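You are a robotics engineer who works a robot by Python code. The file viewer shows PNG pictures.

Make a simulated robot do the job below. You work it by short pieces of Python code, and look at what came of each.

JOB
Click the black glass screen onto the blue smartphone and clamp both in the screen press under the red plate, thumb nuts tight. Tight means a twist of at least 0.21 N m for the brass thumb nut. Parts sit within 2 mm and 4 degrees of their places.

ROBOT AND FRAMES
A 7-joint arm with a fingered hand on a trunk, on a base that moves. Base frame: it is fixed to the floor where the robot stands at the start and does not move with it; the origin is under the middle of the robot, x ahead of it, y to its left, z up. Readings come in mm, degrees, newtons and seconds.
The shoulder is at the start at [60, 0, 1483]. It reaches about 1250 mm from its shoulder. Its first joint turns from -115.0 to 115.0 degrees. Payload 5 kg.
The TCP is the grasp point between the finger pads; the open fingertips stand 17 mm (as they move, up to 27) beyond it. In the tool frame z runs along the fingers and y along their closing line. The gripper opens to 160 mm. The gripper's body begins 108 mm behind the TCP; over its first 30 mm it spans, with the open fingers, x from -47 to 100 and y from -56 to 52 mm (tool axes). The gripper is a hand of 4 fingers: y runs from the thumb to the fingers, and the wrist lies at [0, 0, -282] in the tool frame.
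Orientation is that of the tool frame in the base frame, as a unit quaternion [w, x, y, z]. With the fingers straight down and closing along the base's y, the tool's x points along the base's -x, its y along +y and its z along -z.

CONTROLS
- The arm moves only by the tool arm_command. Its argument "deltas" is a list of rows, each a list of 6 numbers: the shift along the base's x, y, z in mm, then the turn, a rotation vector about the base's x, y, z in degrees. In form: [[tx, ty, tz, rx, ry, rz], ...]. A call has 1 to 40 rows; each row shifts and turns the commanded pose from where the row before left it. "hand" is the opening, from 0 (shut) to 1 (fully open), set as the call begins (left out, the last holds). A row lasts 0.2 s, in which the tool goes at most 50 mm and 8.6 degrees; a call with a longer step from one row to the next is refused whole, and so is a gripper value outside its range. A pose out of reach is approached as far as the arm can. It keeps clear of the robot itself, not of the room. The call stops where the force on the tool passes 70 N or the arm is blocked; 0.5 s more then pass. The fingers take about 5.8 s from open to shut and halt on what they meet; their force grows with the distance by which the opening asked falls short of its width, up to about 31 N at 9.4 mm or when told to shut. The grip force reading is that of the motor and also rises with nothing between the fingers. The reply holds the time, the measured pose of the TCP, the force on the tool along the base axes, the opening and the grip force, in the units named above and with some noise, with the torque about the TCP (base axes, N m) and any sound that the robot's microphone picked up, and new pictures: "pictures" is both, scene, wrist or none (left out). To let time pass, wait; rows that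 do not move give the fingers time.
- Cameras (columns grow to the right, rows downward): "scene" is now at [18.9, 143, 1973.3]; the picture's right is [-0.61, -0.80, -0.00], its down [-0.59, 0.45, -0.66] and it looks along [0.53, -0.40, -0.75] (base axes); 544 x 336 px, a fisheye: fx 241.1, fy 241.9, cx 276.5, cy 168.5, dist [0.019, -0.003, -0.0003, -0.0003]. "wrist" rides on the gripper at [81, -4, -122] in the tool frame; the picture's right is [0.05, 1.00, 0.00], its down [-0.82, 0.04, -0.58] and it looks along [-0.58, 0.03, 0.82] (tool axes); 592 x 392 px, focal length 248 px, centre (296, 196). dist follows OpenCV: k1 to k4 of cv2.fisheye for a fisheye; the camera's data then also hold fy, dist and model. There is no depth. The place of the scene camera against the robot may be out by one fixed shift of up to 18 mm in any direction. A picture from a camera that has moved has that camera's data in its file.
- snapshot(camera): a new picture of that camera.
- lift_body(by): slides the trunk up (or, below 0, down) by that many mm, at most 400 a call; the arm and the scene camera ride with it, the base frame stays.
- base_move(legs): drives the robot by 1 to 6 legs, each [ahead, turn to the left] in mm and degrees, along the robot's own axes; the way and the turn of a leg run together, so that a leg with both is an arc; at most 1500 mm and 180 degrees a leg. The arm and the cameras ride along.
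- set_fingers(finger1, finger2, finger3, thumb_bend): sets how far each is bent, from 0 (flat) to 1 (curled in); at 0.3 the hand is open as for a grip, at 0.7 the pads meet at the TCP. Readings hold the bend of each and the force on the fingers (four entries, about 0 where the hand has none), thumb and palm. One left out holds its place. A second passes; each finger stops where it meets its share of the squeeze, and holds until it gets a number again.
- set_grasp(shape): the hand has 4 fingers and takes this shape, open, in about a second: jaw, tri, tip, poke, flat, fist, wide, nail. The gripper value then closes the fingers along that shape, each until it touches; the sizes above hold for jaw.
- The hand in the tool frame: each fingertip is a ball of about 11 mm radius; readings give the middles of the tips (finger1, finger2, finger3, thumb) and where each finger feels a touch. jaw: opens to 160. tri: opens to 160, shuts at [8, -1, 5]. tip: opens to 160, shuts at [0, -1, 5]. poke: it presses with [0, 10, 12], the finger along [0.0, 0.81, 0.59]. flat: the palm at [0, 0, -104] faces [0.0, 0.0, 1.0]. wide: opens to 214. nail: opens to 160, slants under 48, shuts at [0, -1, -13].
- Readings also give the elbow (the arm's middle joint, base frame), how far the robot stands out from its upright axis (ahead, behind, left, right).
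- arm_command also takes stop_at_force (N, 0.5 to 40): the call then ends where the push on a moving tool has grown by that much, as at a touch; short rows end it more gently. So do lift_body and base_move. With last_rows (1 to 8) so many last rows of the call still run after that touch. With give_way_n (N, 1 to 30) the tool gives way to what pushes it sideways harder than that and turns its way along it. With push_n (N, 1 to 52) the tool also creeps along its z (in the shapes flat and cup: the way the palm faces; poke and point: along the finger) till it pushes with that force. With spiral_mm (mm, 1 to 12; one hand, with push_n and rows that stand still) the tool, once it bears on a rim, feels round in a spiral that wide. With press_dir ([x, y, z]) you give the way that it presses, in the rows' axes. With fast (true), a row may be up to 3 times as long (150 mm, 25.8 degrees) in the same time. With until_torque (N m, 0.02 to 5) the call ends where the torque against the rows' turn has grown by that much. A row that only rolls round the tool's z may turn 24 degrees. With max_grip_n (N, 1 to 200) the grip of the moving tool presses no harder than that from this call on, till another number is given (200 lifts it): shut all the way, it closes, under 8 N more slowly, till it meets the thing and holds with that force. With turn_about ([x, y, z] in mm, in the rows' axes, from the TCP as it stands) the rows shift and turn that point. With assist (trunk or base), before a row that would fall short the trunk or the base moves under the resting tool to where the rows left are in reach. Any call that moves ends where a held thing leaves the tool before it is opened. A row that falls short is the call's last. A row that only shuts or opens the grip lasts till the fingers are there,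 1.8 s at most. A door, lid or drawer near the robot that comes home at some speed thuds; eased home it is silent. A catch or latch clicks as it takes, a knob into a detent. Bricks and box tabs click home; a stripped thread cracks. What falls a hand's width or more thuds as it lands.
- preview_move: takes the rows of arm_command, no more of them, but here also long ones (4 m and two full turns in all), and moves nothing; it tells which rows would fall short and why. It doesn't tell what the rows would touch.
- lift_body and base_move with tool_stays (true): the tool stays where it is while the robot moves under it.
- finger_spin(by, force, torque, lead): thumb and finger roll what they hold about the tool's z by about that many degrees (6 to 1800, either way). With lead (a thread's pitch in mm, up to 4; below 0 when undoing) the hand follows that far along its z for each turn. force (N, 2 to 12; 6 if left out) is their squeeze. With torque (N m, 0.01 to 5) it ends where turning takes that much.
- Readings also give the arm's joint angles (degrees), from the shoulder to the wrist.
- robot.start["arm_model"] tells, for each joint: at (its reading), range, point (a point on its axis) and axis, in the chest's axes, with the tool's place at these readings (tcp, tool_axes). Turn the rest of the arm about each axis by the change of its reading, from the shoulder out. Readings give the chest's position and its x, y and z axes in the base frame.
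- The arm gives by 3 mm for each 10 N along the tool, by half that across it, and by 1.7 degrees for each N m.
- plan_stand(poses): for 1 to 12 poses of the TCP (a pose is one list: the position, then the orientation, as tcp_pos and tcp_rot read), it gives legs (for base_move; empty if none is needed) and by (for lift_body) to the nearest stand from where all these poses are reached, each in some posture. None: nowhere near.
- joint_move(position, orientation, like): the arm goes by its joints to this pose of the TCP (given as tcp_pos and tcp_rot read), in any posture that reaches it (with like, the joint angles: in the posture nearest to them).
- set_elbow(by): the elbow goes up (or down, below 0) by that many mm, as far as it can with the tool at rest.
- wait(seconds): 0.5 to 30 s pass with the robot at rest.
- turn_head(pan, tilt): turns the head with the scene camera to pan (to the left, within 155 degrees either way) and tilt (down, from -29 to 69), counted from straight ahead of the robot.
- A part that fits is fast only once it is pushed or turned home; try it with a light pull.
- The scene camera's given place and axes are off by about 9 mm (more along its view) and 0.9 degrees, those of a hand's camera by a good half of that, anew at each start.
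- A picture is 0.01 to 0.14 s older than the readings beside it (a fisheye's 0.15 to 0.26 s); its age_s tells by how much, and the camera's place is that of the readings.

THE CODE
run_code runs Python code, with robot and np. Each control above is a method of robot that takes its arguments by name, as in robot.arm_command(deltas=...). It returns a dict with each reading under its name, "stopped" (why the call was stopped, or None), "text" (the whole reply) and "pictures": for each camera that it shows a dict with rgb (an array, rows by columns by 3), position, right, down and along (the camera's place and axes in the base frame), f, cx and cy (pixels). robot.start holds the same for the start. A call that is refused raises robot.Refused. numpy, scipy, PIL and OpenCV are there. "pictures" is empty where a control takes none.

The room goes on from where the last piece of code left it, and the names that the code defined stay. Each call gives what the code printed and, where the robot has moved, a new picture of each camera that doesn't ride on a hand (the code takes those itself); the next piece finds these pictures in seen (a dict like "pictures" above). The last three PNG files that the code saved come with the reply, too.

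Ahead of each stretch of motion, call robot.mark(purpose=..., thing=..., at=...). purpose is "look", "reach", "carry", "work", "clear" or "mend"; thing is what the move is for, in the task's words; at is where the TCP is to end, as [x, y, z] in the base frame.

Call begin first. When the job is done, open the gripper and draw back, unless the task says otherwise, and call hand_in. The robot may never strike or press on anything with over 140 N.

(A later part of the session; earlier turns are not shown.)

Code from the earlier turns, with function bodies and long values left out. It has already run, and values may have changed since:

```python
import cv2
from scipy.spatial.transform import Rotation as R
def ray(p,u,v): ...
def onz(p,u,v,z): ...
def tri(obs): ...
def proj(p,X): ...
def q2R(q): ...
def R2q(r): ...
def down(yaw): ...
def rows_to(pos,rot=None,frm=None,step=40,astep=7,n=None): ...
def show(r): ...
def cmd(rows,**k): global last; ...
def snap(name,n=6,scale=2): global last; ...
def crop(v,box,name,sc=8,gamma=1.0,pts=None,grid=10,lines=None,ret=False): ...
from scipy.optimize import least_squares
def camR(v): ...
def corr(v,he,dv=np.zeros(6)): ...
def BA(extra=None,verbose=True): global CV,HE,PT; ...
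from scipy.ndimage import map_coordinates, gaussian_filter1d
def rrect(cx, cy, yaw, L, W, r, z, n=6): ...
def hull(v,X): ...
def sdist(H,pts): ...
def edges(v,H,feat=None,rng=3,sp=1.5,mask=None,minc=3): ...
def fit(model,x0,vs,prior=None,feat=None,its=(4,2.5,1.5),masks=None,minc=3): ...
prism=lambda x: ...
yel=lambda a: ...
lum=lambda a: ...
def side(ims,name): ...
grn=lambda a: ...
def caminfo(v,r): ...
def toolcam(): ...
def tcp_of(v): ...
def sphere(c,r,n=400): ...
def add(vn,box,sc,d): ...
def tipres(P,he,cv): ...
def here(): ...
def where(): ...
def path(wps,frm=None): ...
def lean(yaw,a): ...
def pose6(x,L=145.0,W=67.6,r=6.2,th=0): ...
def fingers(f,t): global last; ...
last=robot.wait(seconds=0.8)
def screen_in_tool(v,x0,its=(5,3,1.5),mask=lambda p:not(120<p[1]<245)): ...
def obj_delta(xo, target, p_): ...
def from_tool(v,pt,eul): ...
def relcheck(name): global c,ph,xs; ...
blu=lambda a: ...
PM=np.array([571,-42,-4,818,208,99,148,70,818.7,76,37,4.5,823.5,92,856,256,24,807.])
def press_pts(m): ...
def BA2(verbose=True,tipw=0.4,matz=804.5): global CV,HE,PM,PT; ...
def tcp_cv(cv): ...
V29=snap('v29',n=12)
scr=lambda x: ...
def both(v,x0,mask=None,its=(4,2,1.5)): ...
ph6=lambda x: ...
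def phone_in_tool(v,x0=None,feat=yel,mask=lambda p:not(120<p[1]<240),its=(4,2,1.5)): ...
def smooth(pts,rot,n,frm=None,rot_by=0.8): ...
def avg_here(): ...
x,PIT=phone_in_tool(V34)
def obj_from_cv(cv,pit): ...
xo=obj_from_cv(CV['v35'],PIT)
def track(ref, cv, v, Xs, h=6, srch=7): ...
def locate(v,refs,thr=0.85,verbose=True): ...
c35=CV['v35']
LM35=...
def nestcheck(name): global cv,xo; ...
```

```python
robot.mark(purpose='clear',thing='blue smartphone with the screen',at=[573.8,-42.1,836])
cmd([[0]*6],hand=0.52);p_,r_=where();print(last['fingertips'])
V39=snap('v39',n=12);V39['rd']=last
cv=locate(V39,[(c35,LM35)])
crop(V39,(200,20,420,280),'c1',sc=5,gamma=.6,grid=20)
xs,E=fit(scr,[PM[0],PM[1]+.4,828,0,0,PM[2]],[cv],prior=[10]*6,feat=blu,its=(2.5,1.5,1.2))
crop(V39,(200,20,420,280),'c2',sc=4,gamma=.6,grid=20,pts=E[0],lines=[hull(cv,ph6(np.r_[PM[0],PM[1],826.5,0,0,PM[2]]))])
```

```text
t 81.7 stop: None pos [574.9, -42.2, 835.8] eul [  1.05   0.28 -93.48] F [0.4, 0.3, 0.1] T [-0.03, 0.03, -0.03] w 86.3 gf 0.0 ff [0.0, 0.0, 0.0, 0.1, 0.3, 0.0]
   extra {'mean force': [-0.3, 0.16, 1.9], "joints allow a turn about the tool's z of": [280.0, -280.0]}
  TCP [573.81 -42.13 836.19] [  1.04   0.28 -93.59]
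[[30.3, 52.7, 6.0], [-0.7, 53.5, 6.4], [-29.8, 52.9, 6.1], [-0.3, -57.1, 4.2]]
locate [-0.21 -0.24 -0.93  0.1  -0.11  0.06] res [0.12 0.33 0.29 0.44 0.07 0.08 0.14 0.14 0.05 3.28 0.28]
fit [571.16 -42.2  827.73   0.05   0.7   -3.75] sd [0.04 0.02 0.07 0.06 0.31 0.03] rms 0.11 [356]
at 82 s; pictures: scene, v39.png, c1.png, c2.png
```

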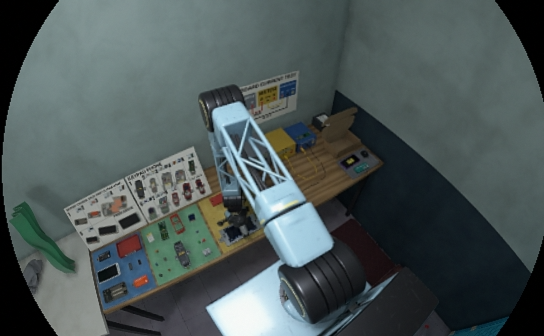

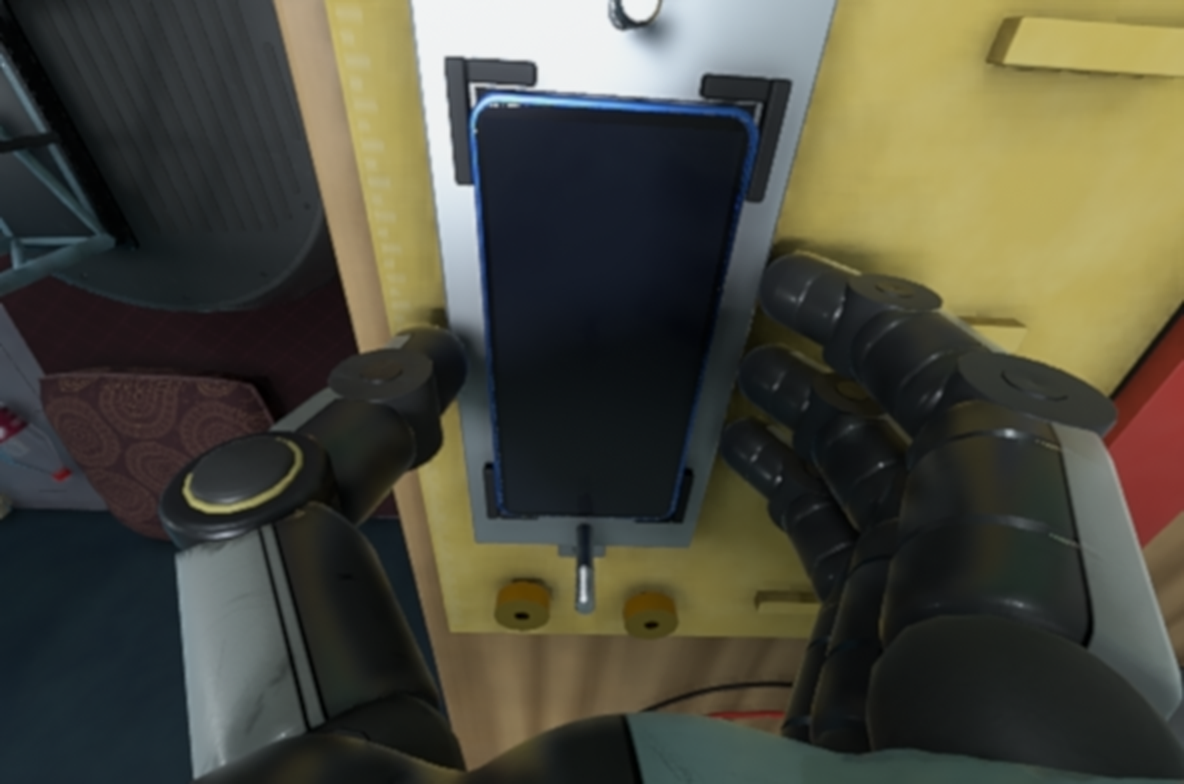

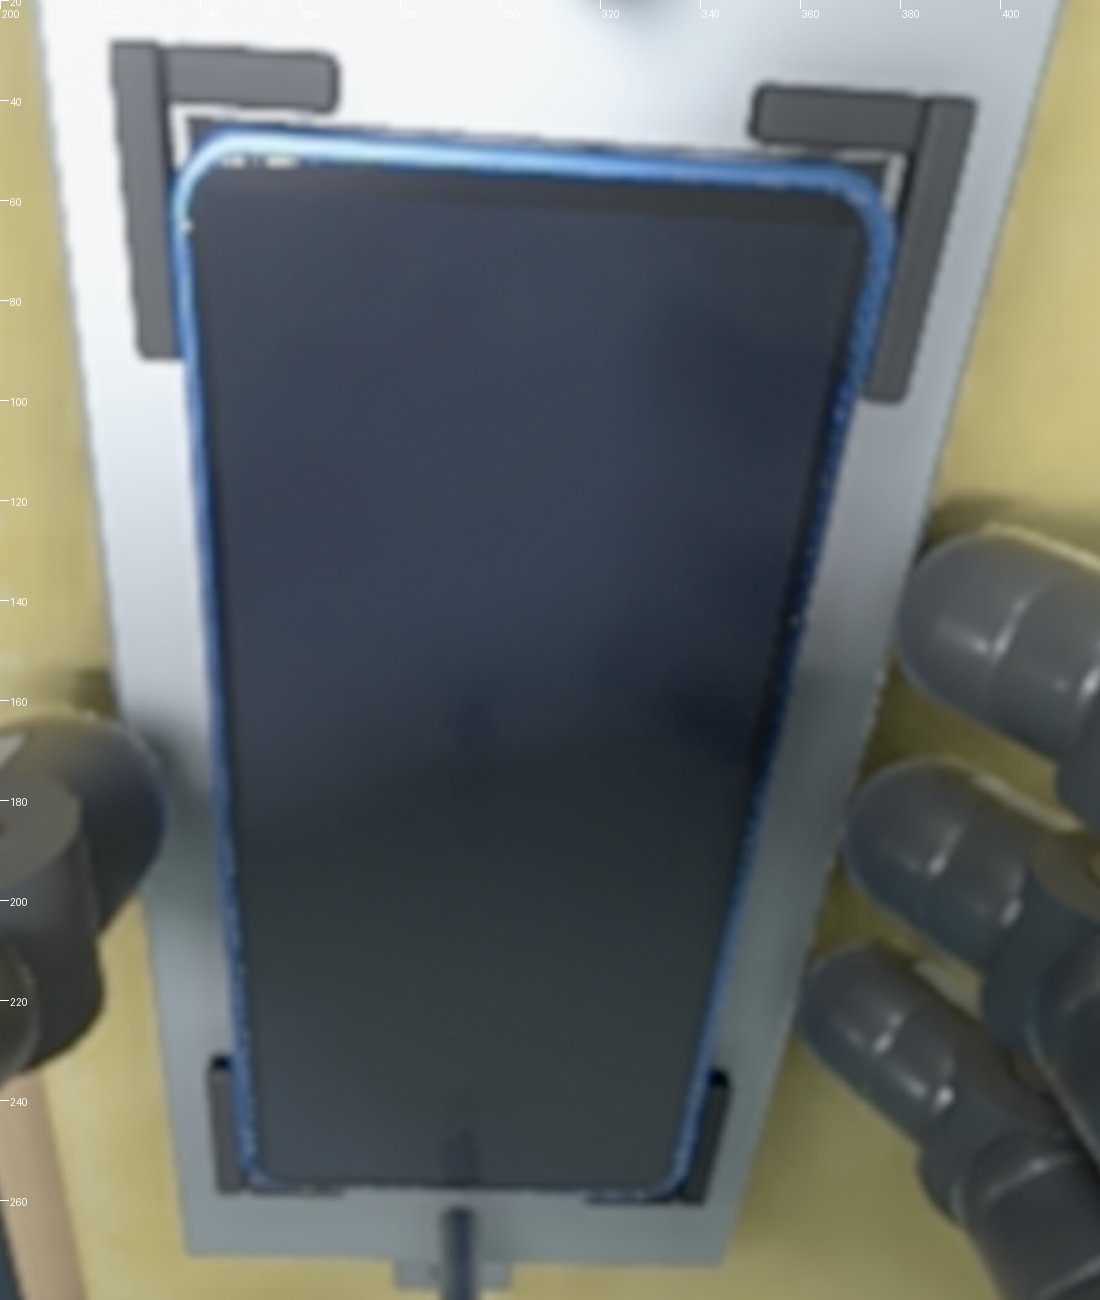

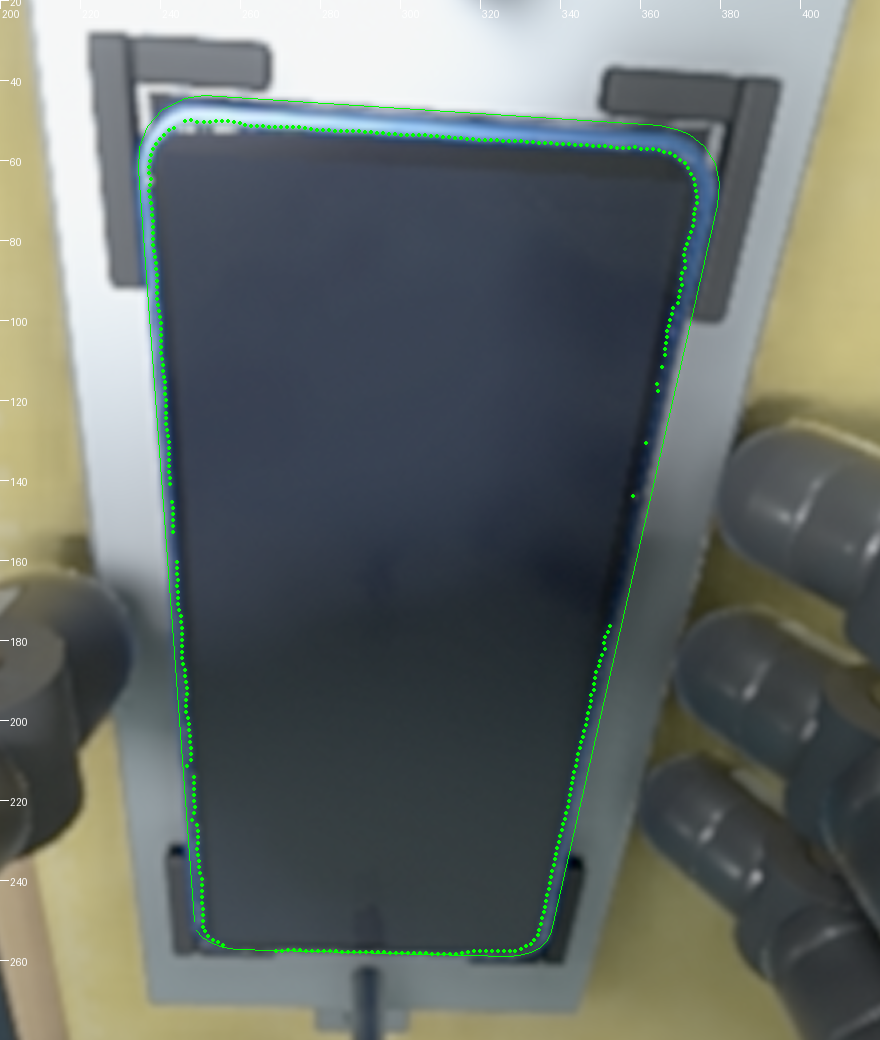

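```python
print(tri([(CV['v1'],501.7,107.5),(CV['v2'],431,115.5)]))
def plane(c,a,b):
    o,d1=ray(c,*a);_,d2=ray(c,*b);n=np.cross(d1,d2);return n/np.linalg.norm(n)
d=np.cross(plane(CV['v1'],(501.7,108),(575,149.5)),plane(CV['v2'],(431,116),(592,169)));print(d/np.linalg.norm(d))
PL,E=fit(prism,[804.9,-92.5,-2.2,206.5,57,0.3,818.1,6],[CV['v1'],CV['v2'],CV['v0'],CV['v3']],prior=[10,10,5,10,10,.1,10,5],feat=grn,masks=[lambda p:not(p[0]>432 and p[1]>122),None,lambda p:p[0]<408,lambda p:p[1]<120])
print(PT['holeL'],PT['holeR'],PT['nutA'],PT['nutB'],PT['studL'],PT['studR'])
c=corr(V29,HE)
circ=lambda x,n=40:np.c_[x[0]+x[3]*np.cos(np.arange(n)*2*np.pi/n),x[1]+x[3]*np.sin(np.arange(n)*2*np.pi/n),np.full(n,x[2])]
red=lambda a:a[...,0]
h,E=fit(circ,np.r_[PT['holeL'],4.7],[c],prior=[3,3,.001,2],feat=red)
crop(V29,(420,90,560,170),'c1',sc=9,gamma=.6,lines=[hull(c,circ(h))])
cyl=lambda x:np.vstack([circ([x[0],x[1],x[2],x[3]]),circ([x[0],x[1],x[4],x[3]])])
st,E=fit(cyl,np.r_[PT['studR'][:2],856,4,838],[CV['v17'],CV['v4']],prior=[3,3,3,2,.001],feat=yel,masks=[lambda p:p[1]>177,lambda p:p[1]>169])
```

```text
(array([872.02, -27.67, 805.91]), [0.14, 0.14])
[-0.56  0.05 -0.83]
fit [804.19 -91.83  -2.25 204.54  56.28   0.31 820.3   10.07] sd [0.08 0.12 0.03 0.27 0.2  0.1  0.22 0.36] rms 0.11 [238, 234, 31, 162]
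[808.18  -0.8  818.04] [ 801.35 -184.43  818.02] [ 531.   -201.65  819.09] [ 599.81 -213.15  819.02] [577.92  49.53 857.07] [ 565.38 -133.64  857.07]
fit [809.48  -1.39 818.04   4.57] sd [0.06 0.06 0.   0.05] rms 0.04 [30]
fit [ 563.08 -134.64  854.34    3.91  838.  ] sd [0.25 0.12 0.21 0.03 0.  ] rms 0.13 [42, 48]
at 82 s; pictures: c1.png
```

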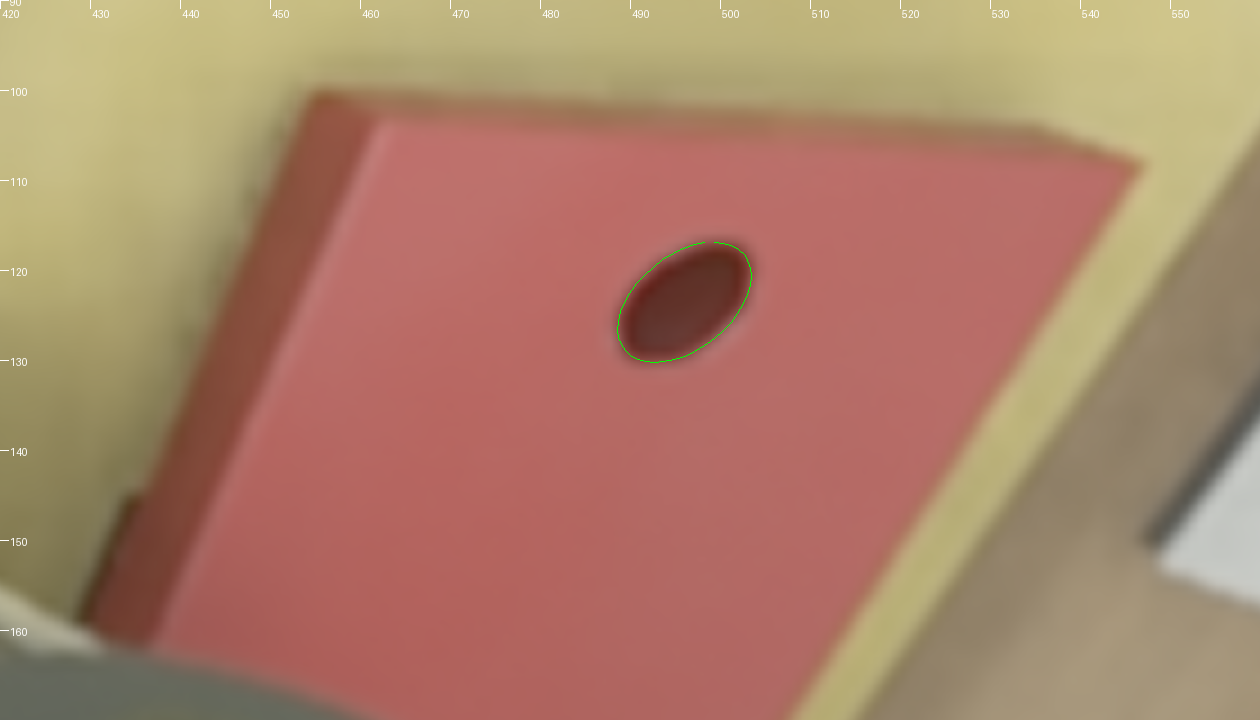

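```python
pc=(PT['holeL']+PT['holeR'])/2;dh=PT['holeL']-PT['holeR'];pyaw=-np.degrees(np.arctan2(dh[0],dh[1]));print(pc,pyaw,np.linalg.norm(dh))
rot=lean(-90+pyaw,-1.0);g=pc+rot.apply([8,12,0]);print(g)
robot.mark(purpose='reach',thing='red plate',at=[float(g[0]),float(g[1]),823])
rows=smooth([[574,-42.1,848],[590,-45,857],[700,-65,862],[g[0]-20,g[1]+2,858],[g[0],g[1],843]],rot,14,frm=avg_here())
print(np.abs(np.array(rows)).max(0))
cmd(rows);p_,r_=where()
V40=snap('v40',n=12);V40['rd']=last
c=corr(V40,HE)
hl,E=fit(circ,np.r_[PT['holeL'],4.6],[c],prior=[3,3,.001,2],its=(6,3,1.5))
hr,E=fit(circ,np.r_[PT['holeR'],4.6],[c],prior=[3,3,.001,2],feat=red)
pl,E=fit(prism,[804.9,-92.5,-2.2,206.5,57,0.3,818.1,8],[c],prior=[10,10,5,10,10,.001,.001,.001],feat=grn)
crop(V40,(180,0,420,300),'c1',sc=4,gamma=.6,lines=[hull(c,circ(hl)),hull(c,circ(hr)),hull(c,prism(pl))],grid=20)
```

```text
[804.76 -92.61 818.03] -2.1286781334025924 183.76298637614778
[817.05 -85.06 818.24]
[29.77  5.85  8.88  0.04  0.01  0.2 ]
t 84.9 stop: None pos [818.0, -84.7, 841.7] eul [  0.82  -0.31 -91.95] F [0.6, 0.2, -0.6] T [0.03, 0.02, -0.01] w 84.2 gf 0.0 ff [0.0, 0.1, 0.0, 0.1, 0.0, 0.0]
   extra {"joints allow a turn about the tool's z of": [210.0, -200.0]}
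  TCP [816.63 -83.56 842.94] [  0.86  -0.05 -91.93]
fit [808.5   -0.24 818.04   4.8 ] sd [0.04 0.05 0.   0.03] rms 0.13 [44]
fit [ 801.52 -184.68  818.02    4.09] sd [0.14 0.16 0.   0.11] rms 0.06 [16]
fit [804.96 -92.64  -2.12 206.57  58.08   0.3  818.1    8.  ] sd [0.17 4.47 0.02 8.95 0.03 0.   0.   0.  ] rms 0.1 [398]
at 85 s; pictures: scene, v40.png, c1.png
```

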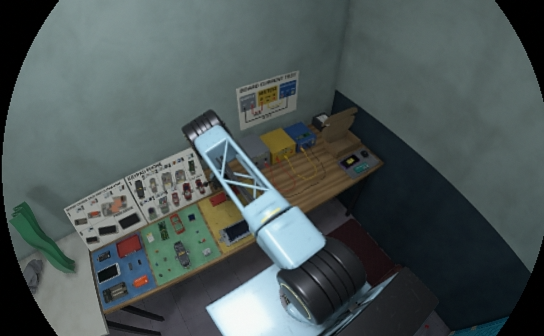

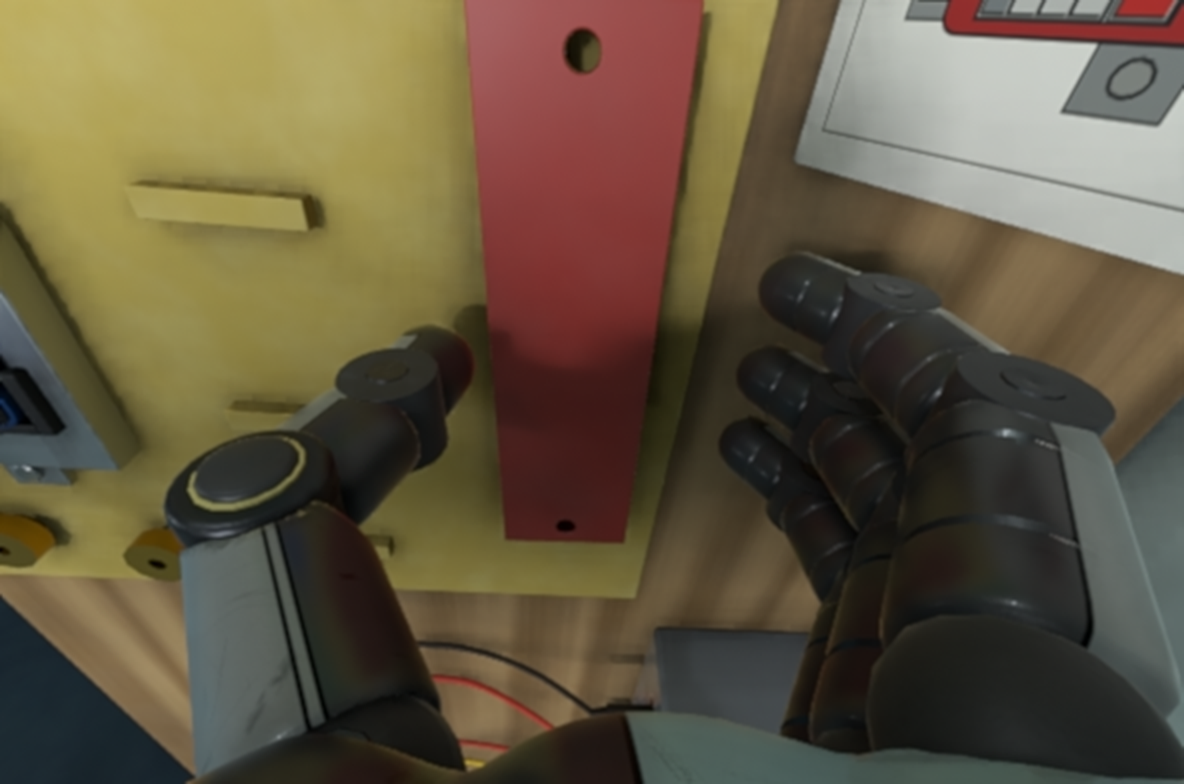

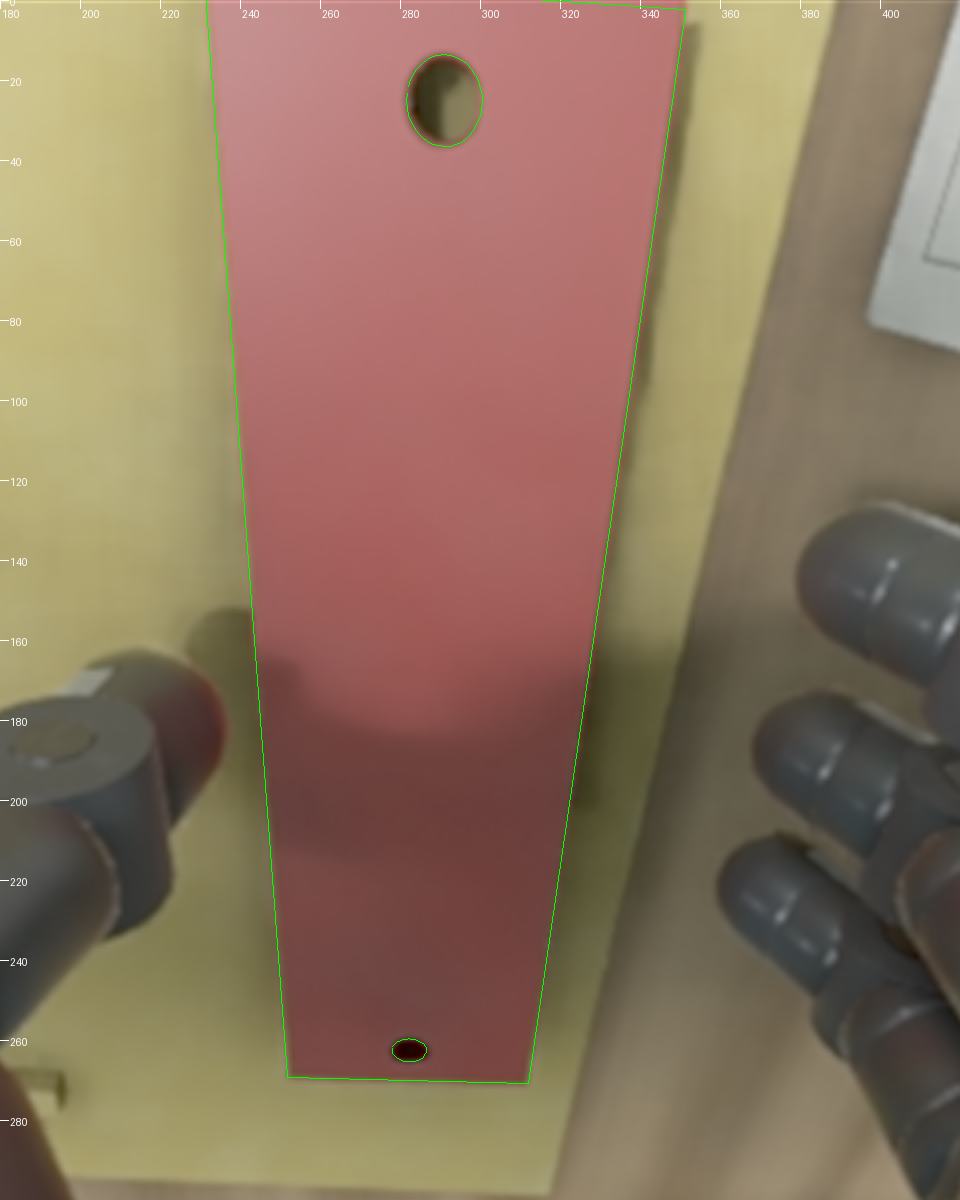

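```python
cmd([[0,0,-7,0,0,-0.05],[0,0,-6,0,0,-0.05],[0,0,-3.5,0,0,0]])
cmd([[0,0,-0.8,0,0,0]]*7,stop_at_force=2.5);p_,r_=where()
cmd([[0]*6],hand=0,max_grip_n=18);print(last['fingertips']);where()
V41=snap('v41',n=6);V41['rd']=last
```

```text
t 85.7 stop: None pos [818.6, -84.6, 824.0] eul [  0.98  -0.31 -91.95] F [-0.3, 0.6, -0.2] T [0.0, 0.02, -0.01] w 84.2 gf 0.0 ff [0.0, 0.1, 0.1, 0.0, 0.0, 0.1]
   extra {"joints allow a turn about the tool's z of": [210.0, -200.0]}
t 87.5 stop: stopped in row 7: the force on the tool changed by as much as was asked; the commanded pose now lies on the row's line, as far along as the tool got pos [816.1, -83.8, 821.4] eul [  0.82  -0.31 -91.95] F [-1.0, 0.8, 0.8] T [0.06, 0.03, -0.01] w 83.8 gf 0.1 ff [0.1, 0.1, 0.0, 0.0, 0.9, 0.1]
   extra {'touch': [None, None, None, [4.3, -61.5, 16.8]], "joints allow a turn about the tool's z of": [210.0, -200.0], 'stopped in row 7': "the force on the tool changed by as much as was asked; the commanded pose now lies on the row's line, as far along as the tool got"}
  TCP [817.06 -83.91 823.35] [  0.89  -0.26 -91.95]
t 90.3 stop: None pos [816.9, -83.8, 822.4] eul [  0.82  -0.31 -91.95] F [-0.9, 1.4, 0.1] T [0.01, 0.08, 0.01] w 52.6 gf 18.0 ff [6.0, 6.0, 5.0, 0.1, 18.4, 0.1]
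   extra {'mean force': [-0.07, -0.09, 0.44], 'touch': [[30.7, 18.4, 6.1], [-0.1, 17.7, 6.8], [-29.9, 18.0, 5.0], [0.0, -41.6, 6.4]], "joints allow a turn about the tool's z of": [210.0, -200.0]}
[[29.6, 26.2, 6.2], [0.0, 26.5, 6.6], [-29.6, 26.3, 5.5], [0.3, -49.9, 3.6]]
  TCP [815.69 -82.13 821.49] [  0.81   0.06 -91.9 ]
at 90 s; pictures: scene, v41.png
```

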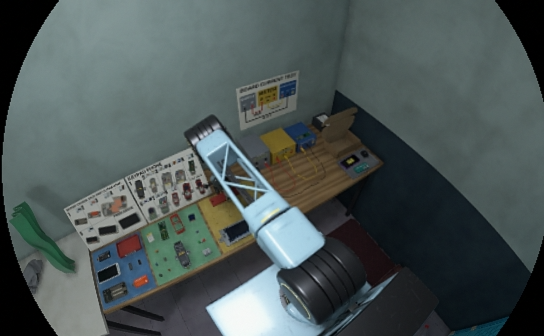

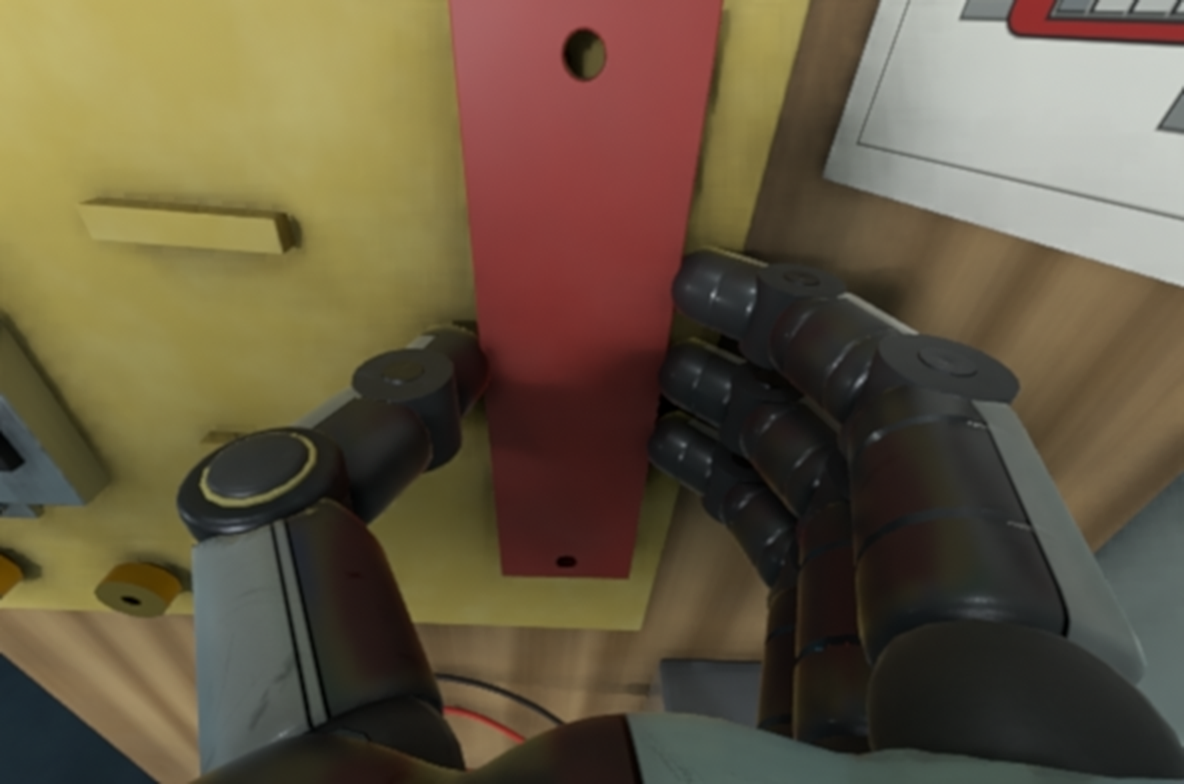

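```python
def plate_fit(v,x0,cv=None,holes=(0,1),its=(4,2,1.5),mask=lambda p:p[1]>12 and not(120<p[1]<240),draw=None):
    c=corr(v,HE) if cv is None else cv
    def parts(x):
        Rm=R.from_euler('xyz',x[3:6],degrees=True)
        return [pose6(x,206.6,x[6],0.2,0)]+[Rm.apply(circ([0,s*91.85,0,x[7+i]]))+x[:3] for i,s in enumerate((1,-1)) if i in holes]
    x=np.r_[x0[:6],57.8,4.7,4.3];xi=x.copy()
    for rng in its:
        P=parts(x)
        E=[edges(c,hull(c,P[0]),grn,rng,mask=mask)]+[edges(c,hull(c,q),None,min(rng,2.5) if i else rng,sp=0.7) for i,q in enumerate(P[1:])]
        f=lambda x:np.concatenate([sdist(hull(c,q),e)/0.3 for q,e in zip(parts(x),E) if len(e)]+[(x-xi)/np.array([10,10,10,5,5,5,0.4,.5,.5])])
        s=least_squares(f,x,loss='cauchy',jac='3-point');x=s.x
    p_,r_=tcp_cv(c);a=r_.inv().apply(x[:3]-p_);e=(down(-90)*r_.inv()*R.from_euler('xyz',x[3:6],degrees=True)).as_euler('xyz',degrees=True)
    print('plate',x,'sd',np.sqrt(np.diag(np.linalg.pinv(s.jac.T@s.jac))),'in tool',a,e)
    if draw: crop(v,(180,0,420,300),draw,sc=4,gamma=.6,lines=[hull(c,q) for q in parts(x)],grid=20)
    return x,(a,e)
xp,LIT=plate_fit(V41,[804,-91,817.3,0,0,-2.1],its=(6,3,1.5))
robot.mark(purpose='carry',thing='red plate',at=[583.5,-34.5,845])
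cmd([[0,0,0.6,0,0,0],[0,0,0.9,0,0,0],[0,0,1.0,0,0,0]]);print(last['fingertips']);where()
V42=snap('v42',n=8);V42['rd']=last
xp,LIT2=plate_fit(V42,from_tool(V42,*LIT),draw='c1')
```

```text
plate [804.74 -90.79 817.34   0.61   0.26  -1.96  57.22   4.84   4.25] sd [0.02 0.02 0.14 0.07 0.15 0.01 0.1  0.02 0.07] in tool [ -9.03 -10.71   3.99] [ 0.55  1.07 -0.05]
t 91.2 stop: None pos [815.0, -84.4, 823.5] eul [  0.98  -0.31 -91.95] F [0.1, 0.3, -2.2] T [0.0, 0.0, -0.01] w 52.6 gf 17.5 ff [6.0, 6.0, 5.2, 0.0, 17.3, 0.0]
   extra {'touch': [[29.7, 18.0, 6.2], [0.1, 18.8, 5.9], [-29.8, 17.8, 6.8], [0.3, -40.2, 3.9]], "joints allow a turn about the tool's z of": [210.0, -200.0]}
[[29.6, 26.2, 6.2], [0.0, 26.5, 6.6], [-29.6, 26.3, 5.5], [0.3, -49.9, 3.6]]
  TCP [815.71 -84.43 823.73] [  0.9   -0.18 -91.94]
plate [804.52 -93.09 819.56   0.54   0.02  -1.97  57.2    4.86   4.31] sd [0.02 0.02 0.14 0.07 0.15 0.01 0.1  0.02 0.07] in tool [ -9.02 -10.95   4.03] [ 0.72  0.92 -0.03]
at 91 s; pictures: scene, v42.png, c1.png
```

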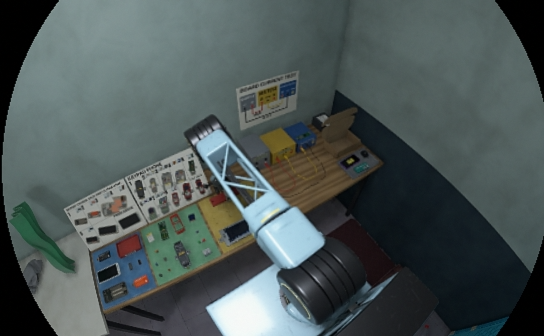

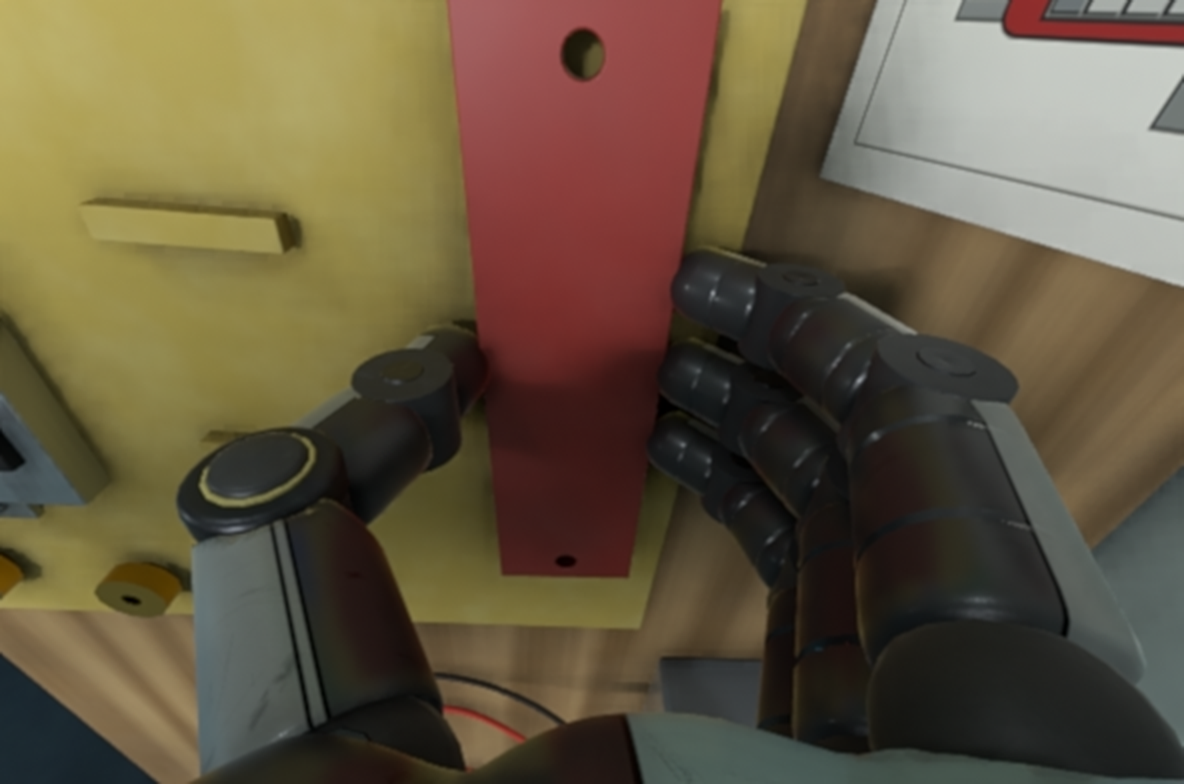

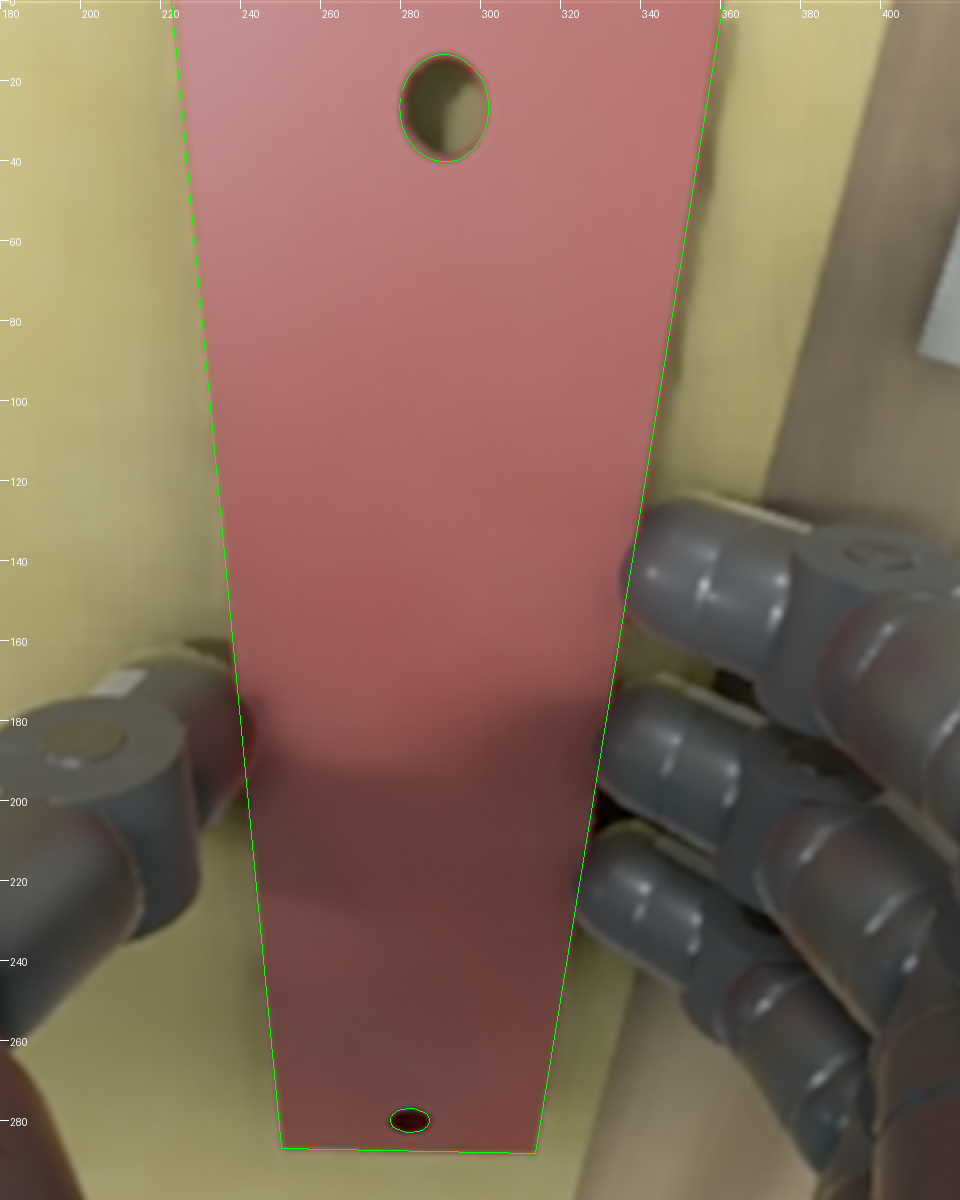

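```python
rows=smooth([[815,-84,836],[795,-76,862],[720,-50,879],[640,-38,881],[590,-34.3,879],[583.2,-33.8,874]],lean(-93.88,-0.9),22,frm=avg_here())
cmd(rows);p_,r_=where()
V43=snap('v43',n=12);V43['rd']=last
cv=locate(V43,[(c35,LM35)])
xp,LIT=plate_fit(V43,obj_from_cv(cv,LIT2),cv=cv,its=(2,1.5))
crop(V43,(215,0,385,110),'c1',sc=9,gamma=.7,lines=[hull(cv,circ(np.r_[PT['studL'],3.2]))])
crop(V43,(220,205,380,310),'c2',sc=9,gamma=.6,pts=[proj(cv,PT[n])[0] for n in ('prNR','prFR','nutA','nutB','matNR','studR')])
```

```text
t 95.9 stop: None pos [584.6, -33.7, 874.4] eul [  0.81   0.03 -93.97] F [1.0, 0.8, -3.9] T [0.01, -0.05, 0.01] w 52.6 gf 17.7 ff [6.1, 6.0, 5.0, 0.0, 17.2, 0.0]
   extra {'touch': [[30.6, 18.3, 5.6], [-0.2, 17.7, 5.3], [-29.9, 18.4, 5.8], [0.0, -40.4, 3.8]], "joints allow a turn about the tool's z of": [280.0, -280.0]}
  TCP [583.19 -34.54 875.22] [  0.89   0.04 -93.98]
locate [ 0.66  0.28 -0.97 -0.1   0.1  -0.05] res [0.6  0.14 1.16 0.26 0.2  0.24]
plate [572.   -42.64 870.04   0.78   0.19  -4.03  57.4    4.89   4.17] sd [0.03 0.03 0.18 0.09 0.18 0.02 0.12 0.02 0.07] in tool [ -8.95 -11.03   4.2 ] [0.84 0.99 0.  ]
at 96 s; pictures: scene, v43.png, c1.png, c2.png
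```

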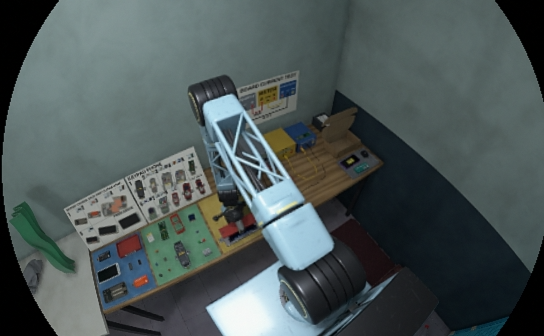

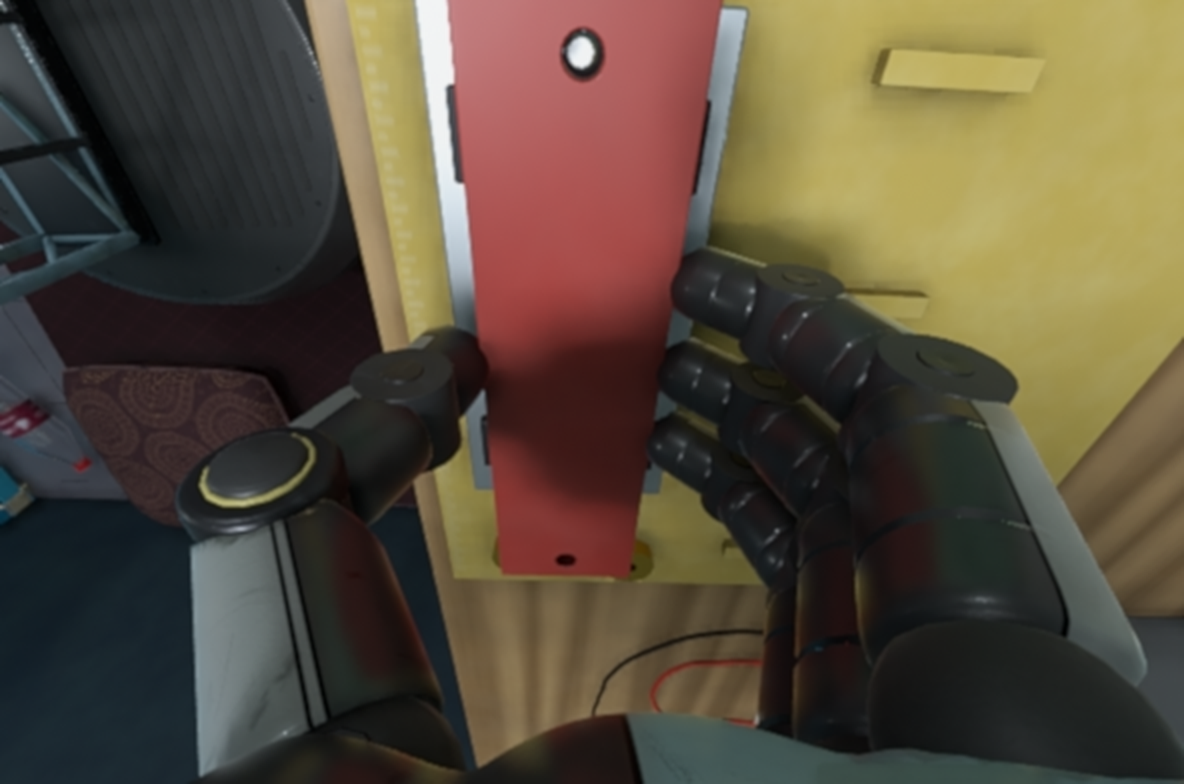

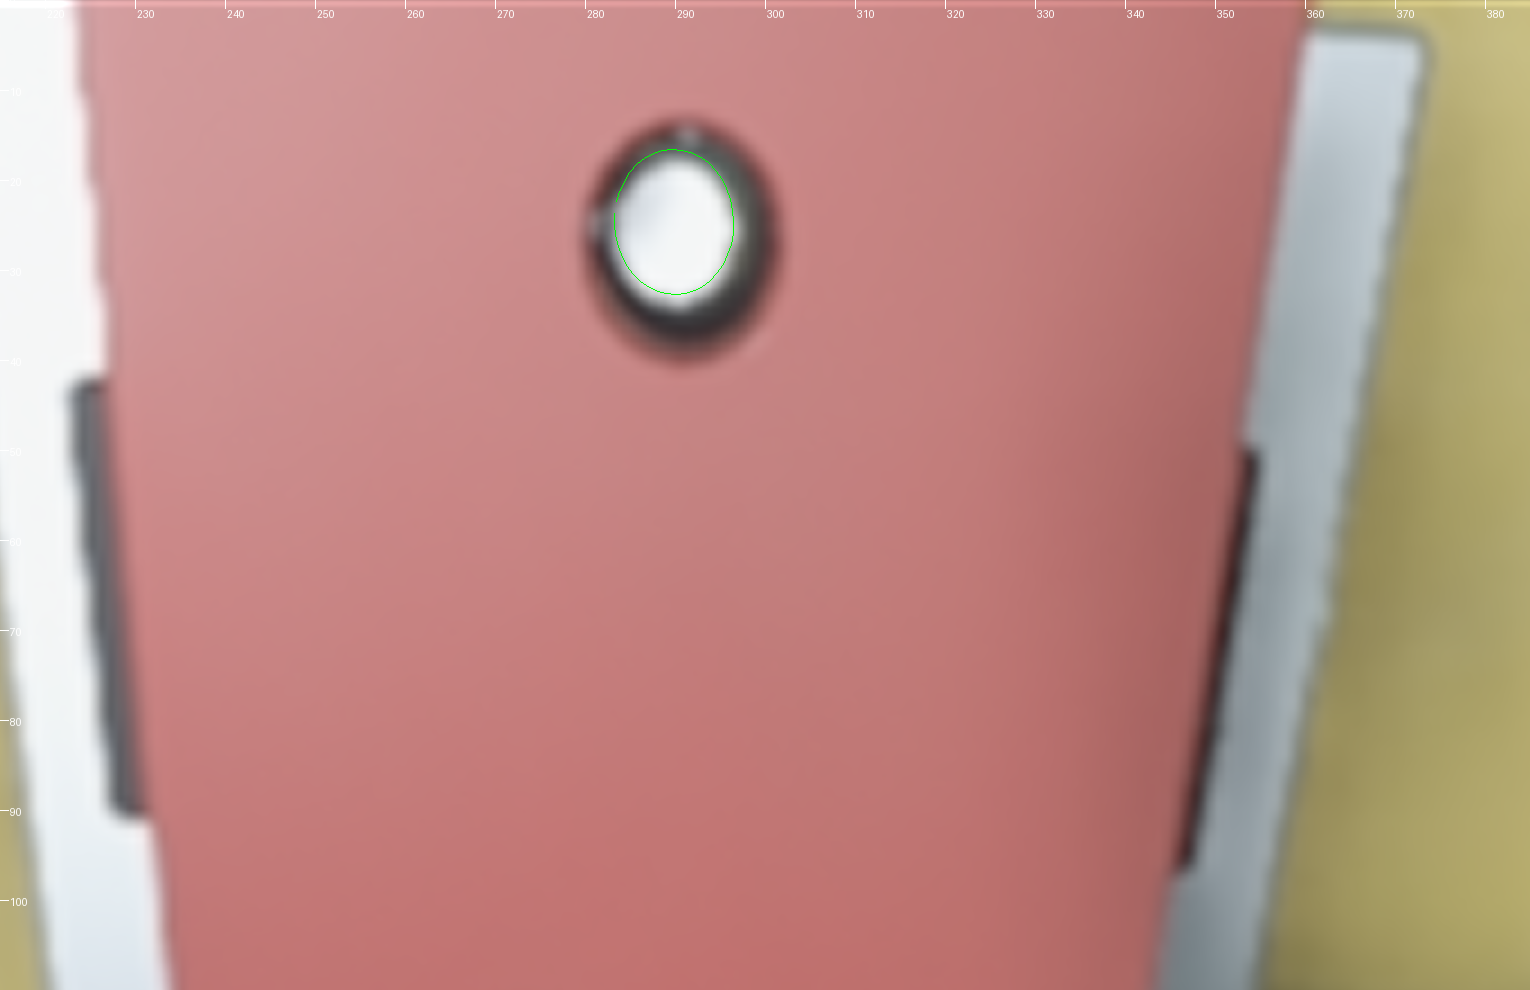

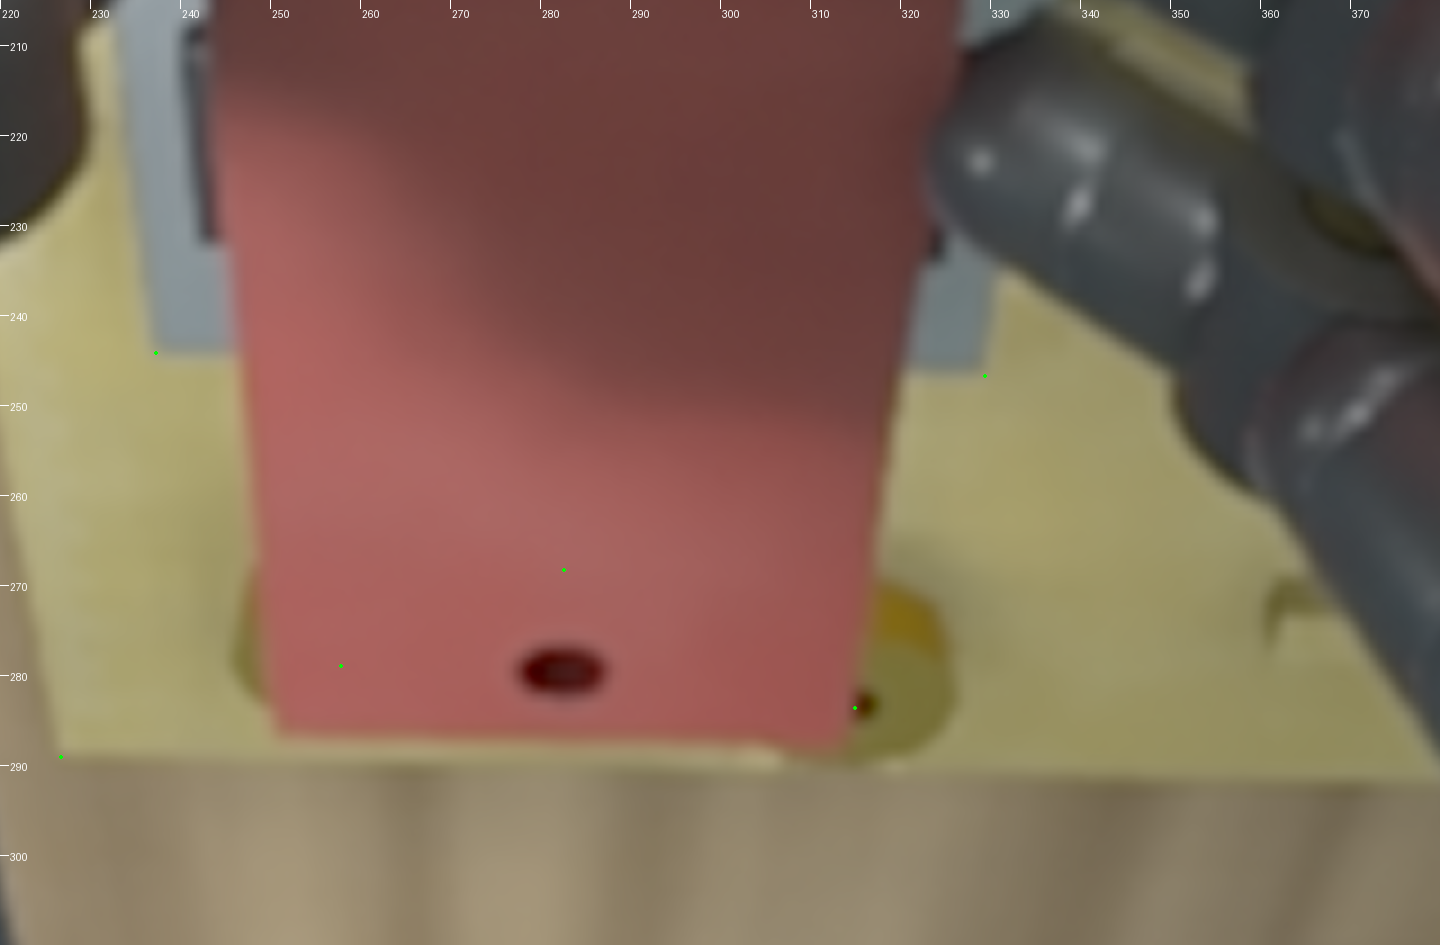

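```python
cmd([[-0.2,0.15,-2,0,0,0.05]]+[[0,0,-2,0,0,0]]*4+[[0,0,-3,0,0,0]]*5,stop_at_force=5);p_,r_=where()
V44=snap('v44',n=6);V44['rd']=last
```

```text
t 98.2 stop: None pos [583.0, -33.6, 849.2] eul [  0.81   0.03 -93.97] F [0.1, 0.1, -3.3] T [0.02, -0.05, 0.04] w 52.3 gf 18.0 ff [6.3, 5.9, 5.1, 0.0, 17.5, 0.0]
   extra {'touch': [[30.6, 18.1, 6.6], [-0.1, 17.9, 5.4], [-29.8, 18.6, 6.4], [0.7, -40.3, 3.8]], "joints allow a turn about the tool's z of": [280.0, -280.0]}
  TCP [583.16 -34.37 850.88] [  0.89   0.07 -93.94]
at 98 s; pictures: scene, v44.png
```

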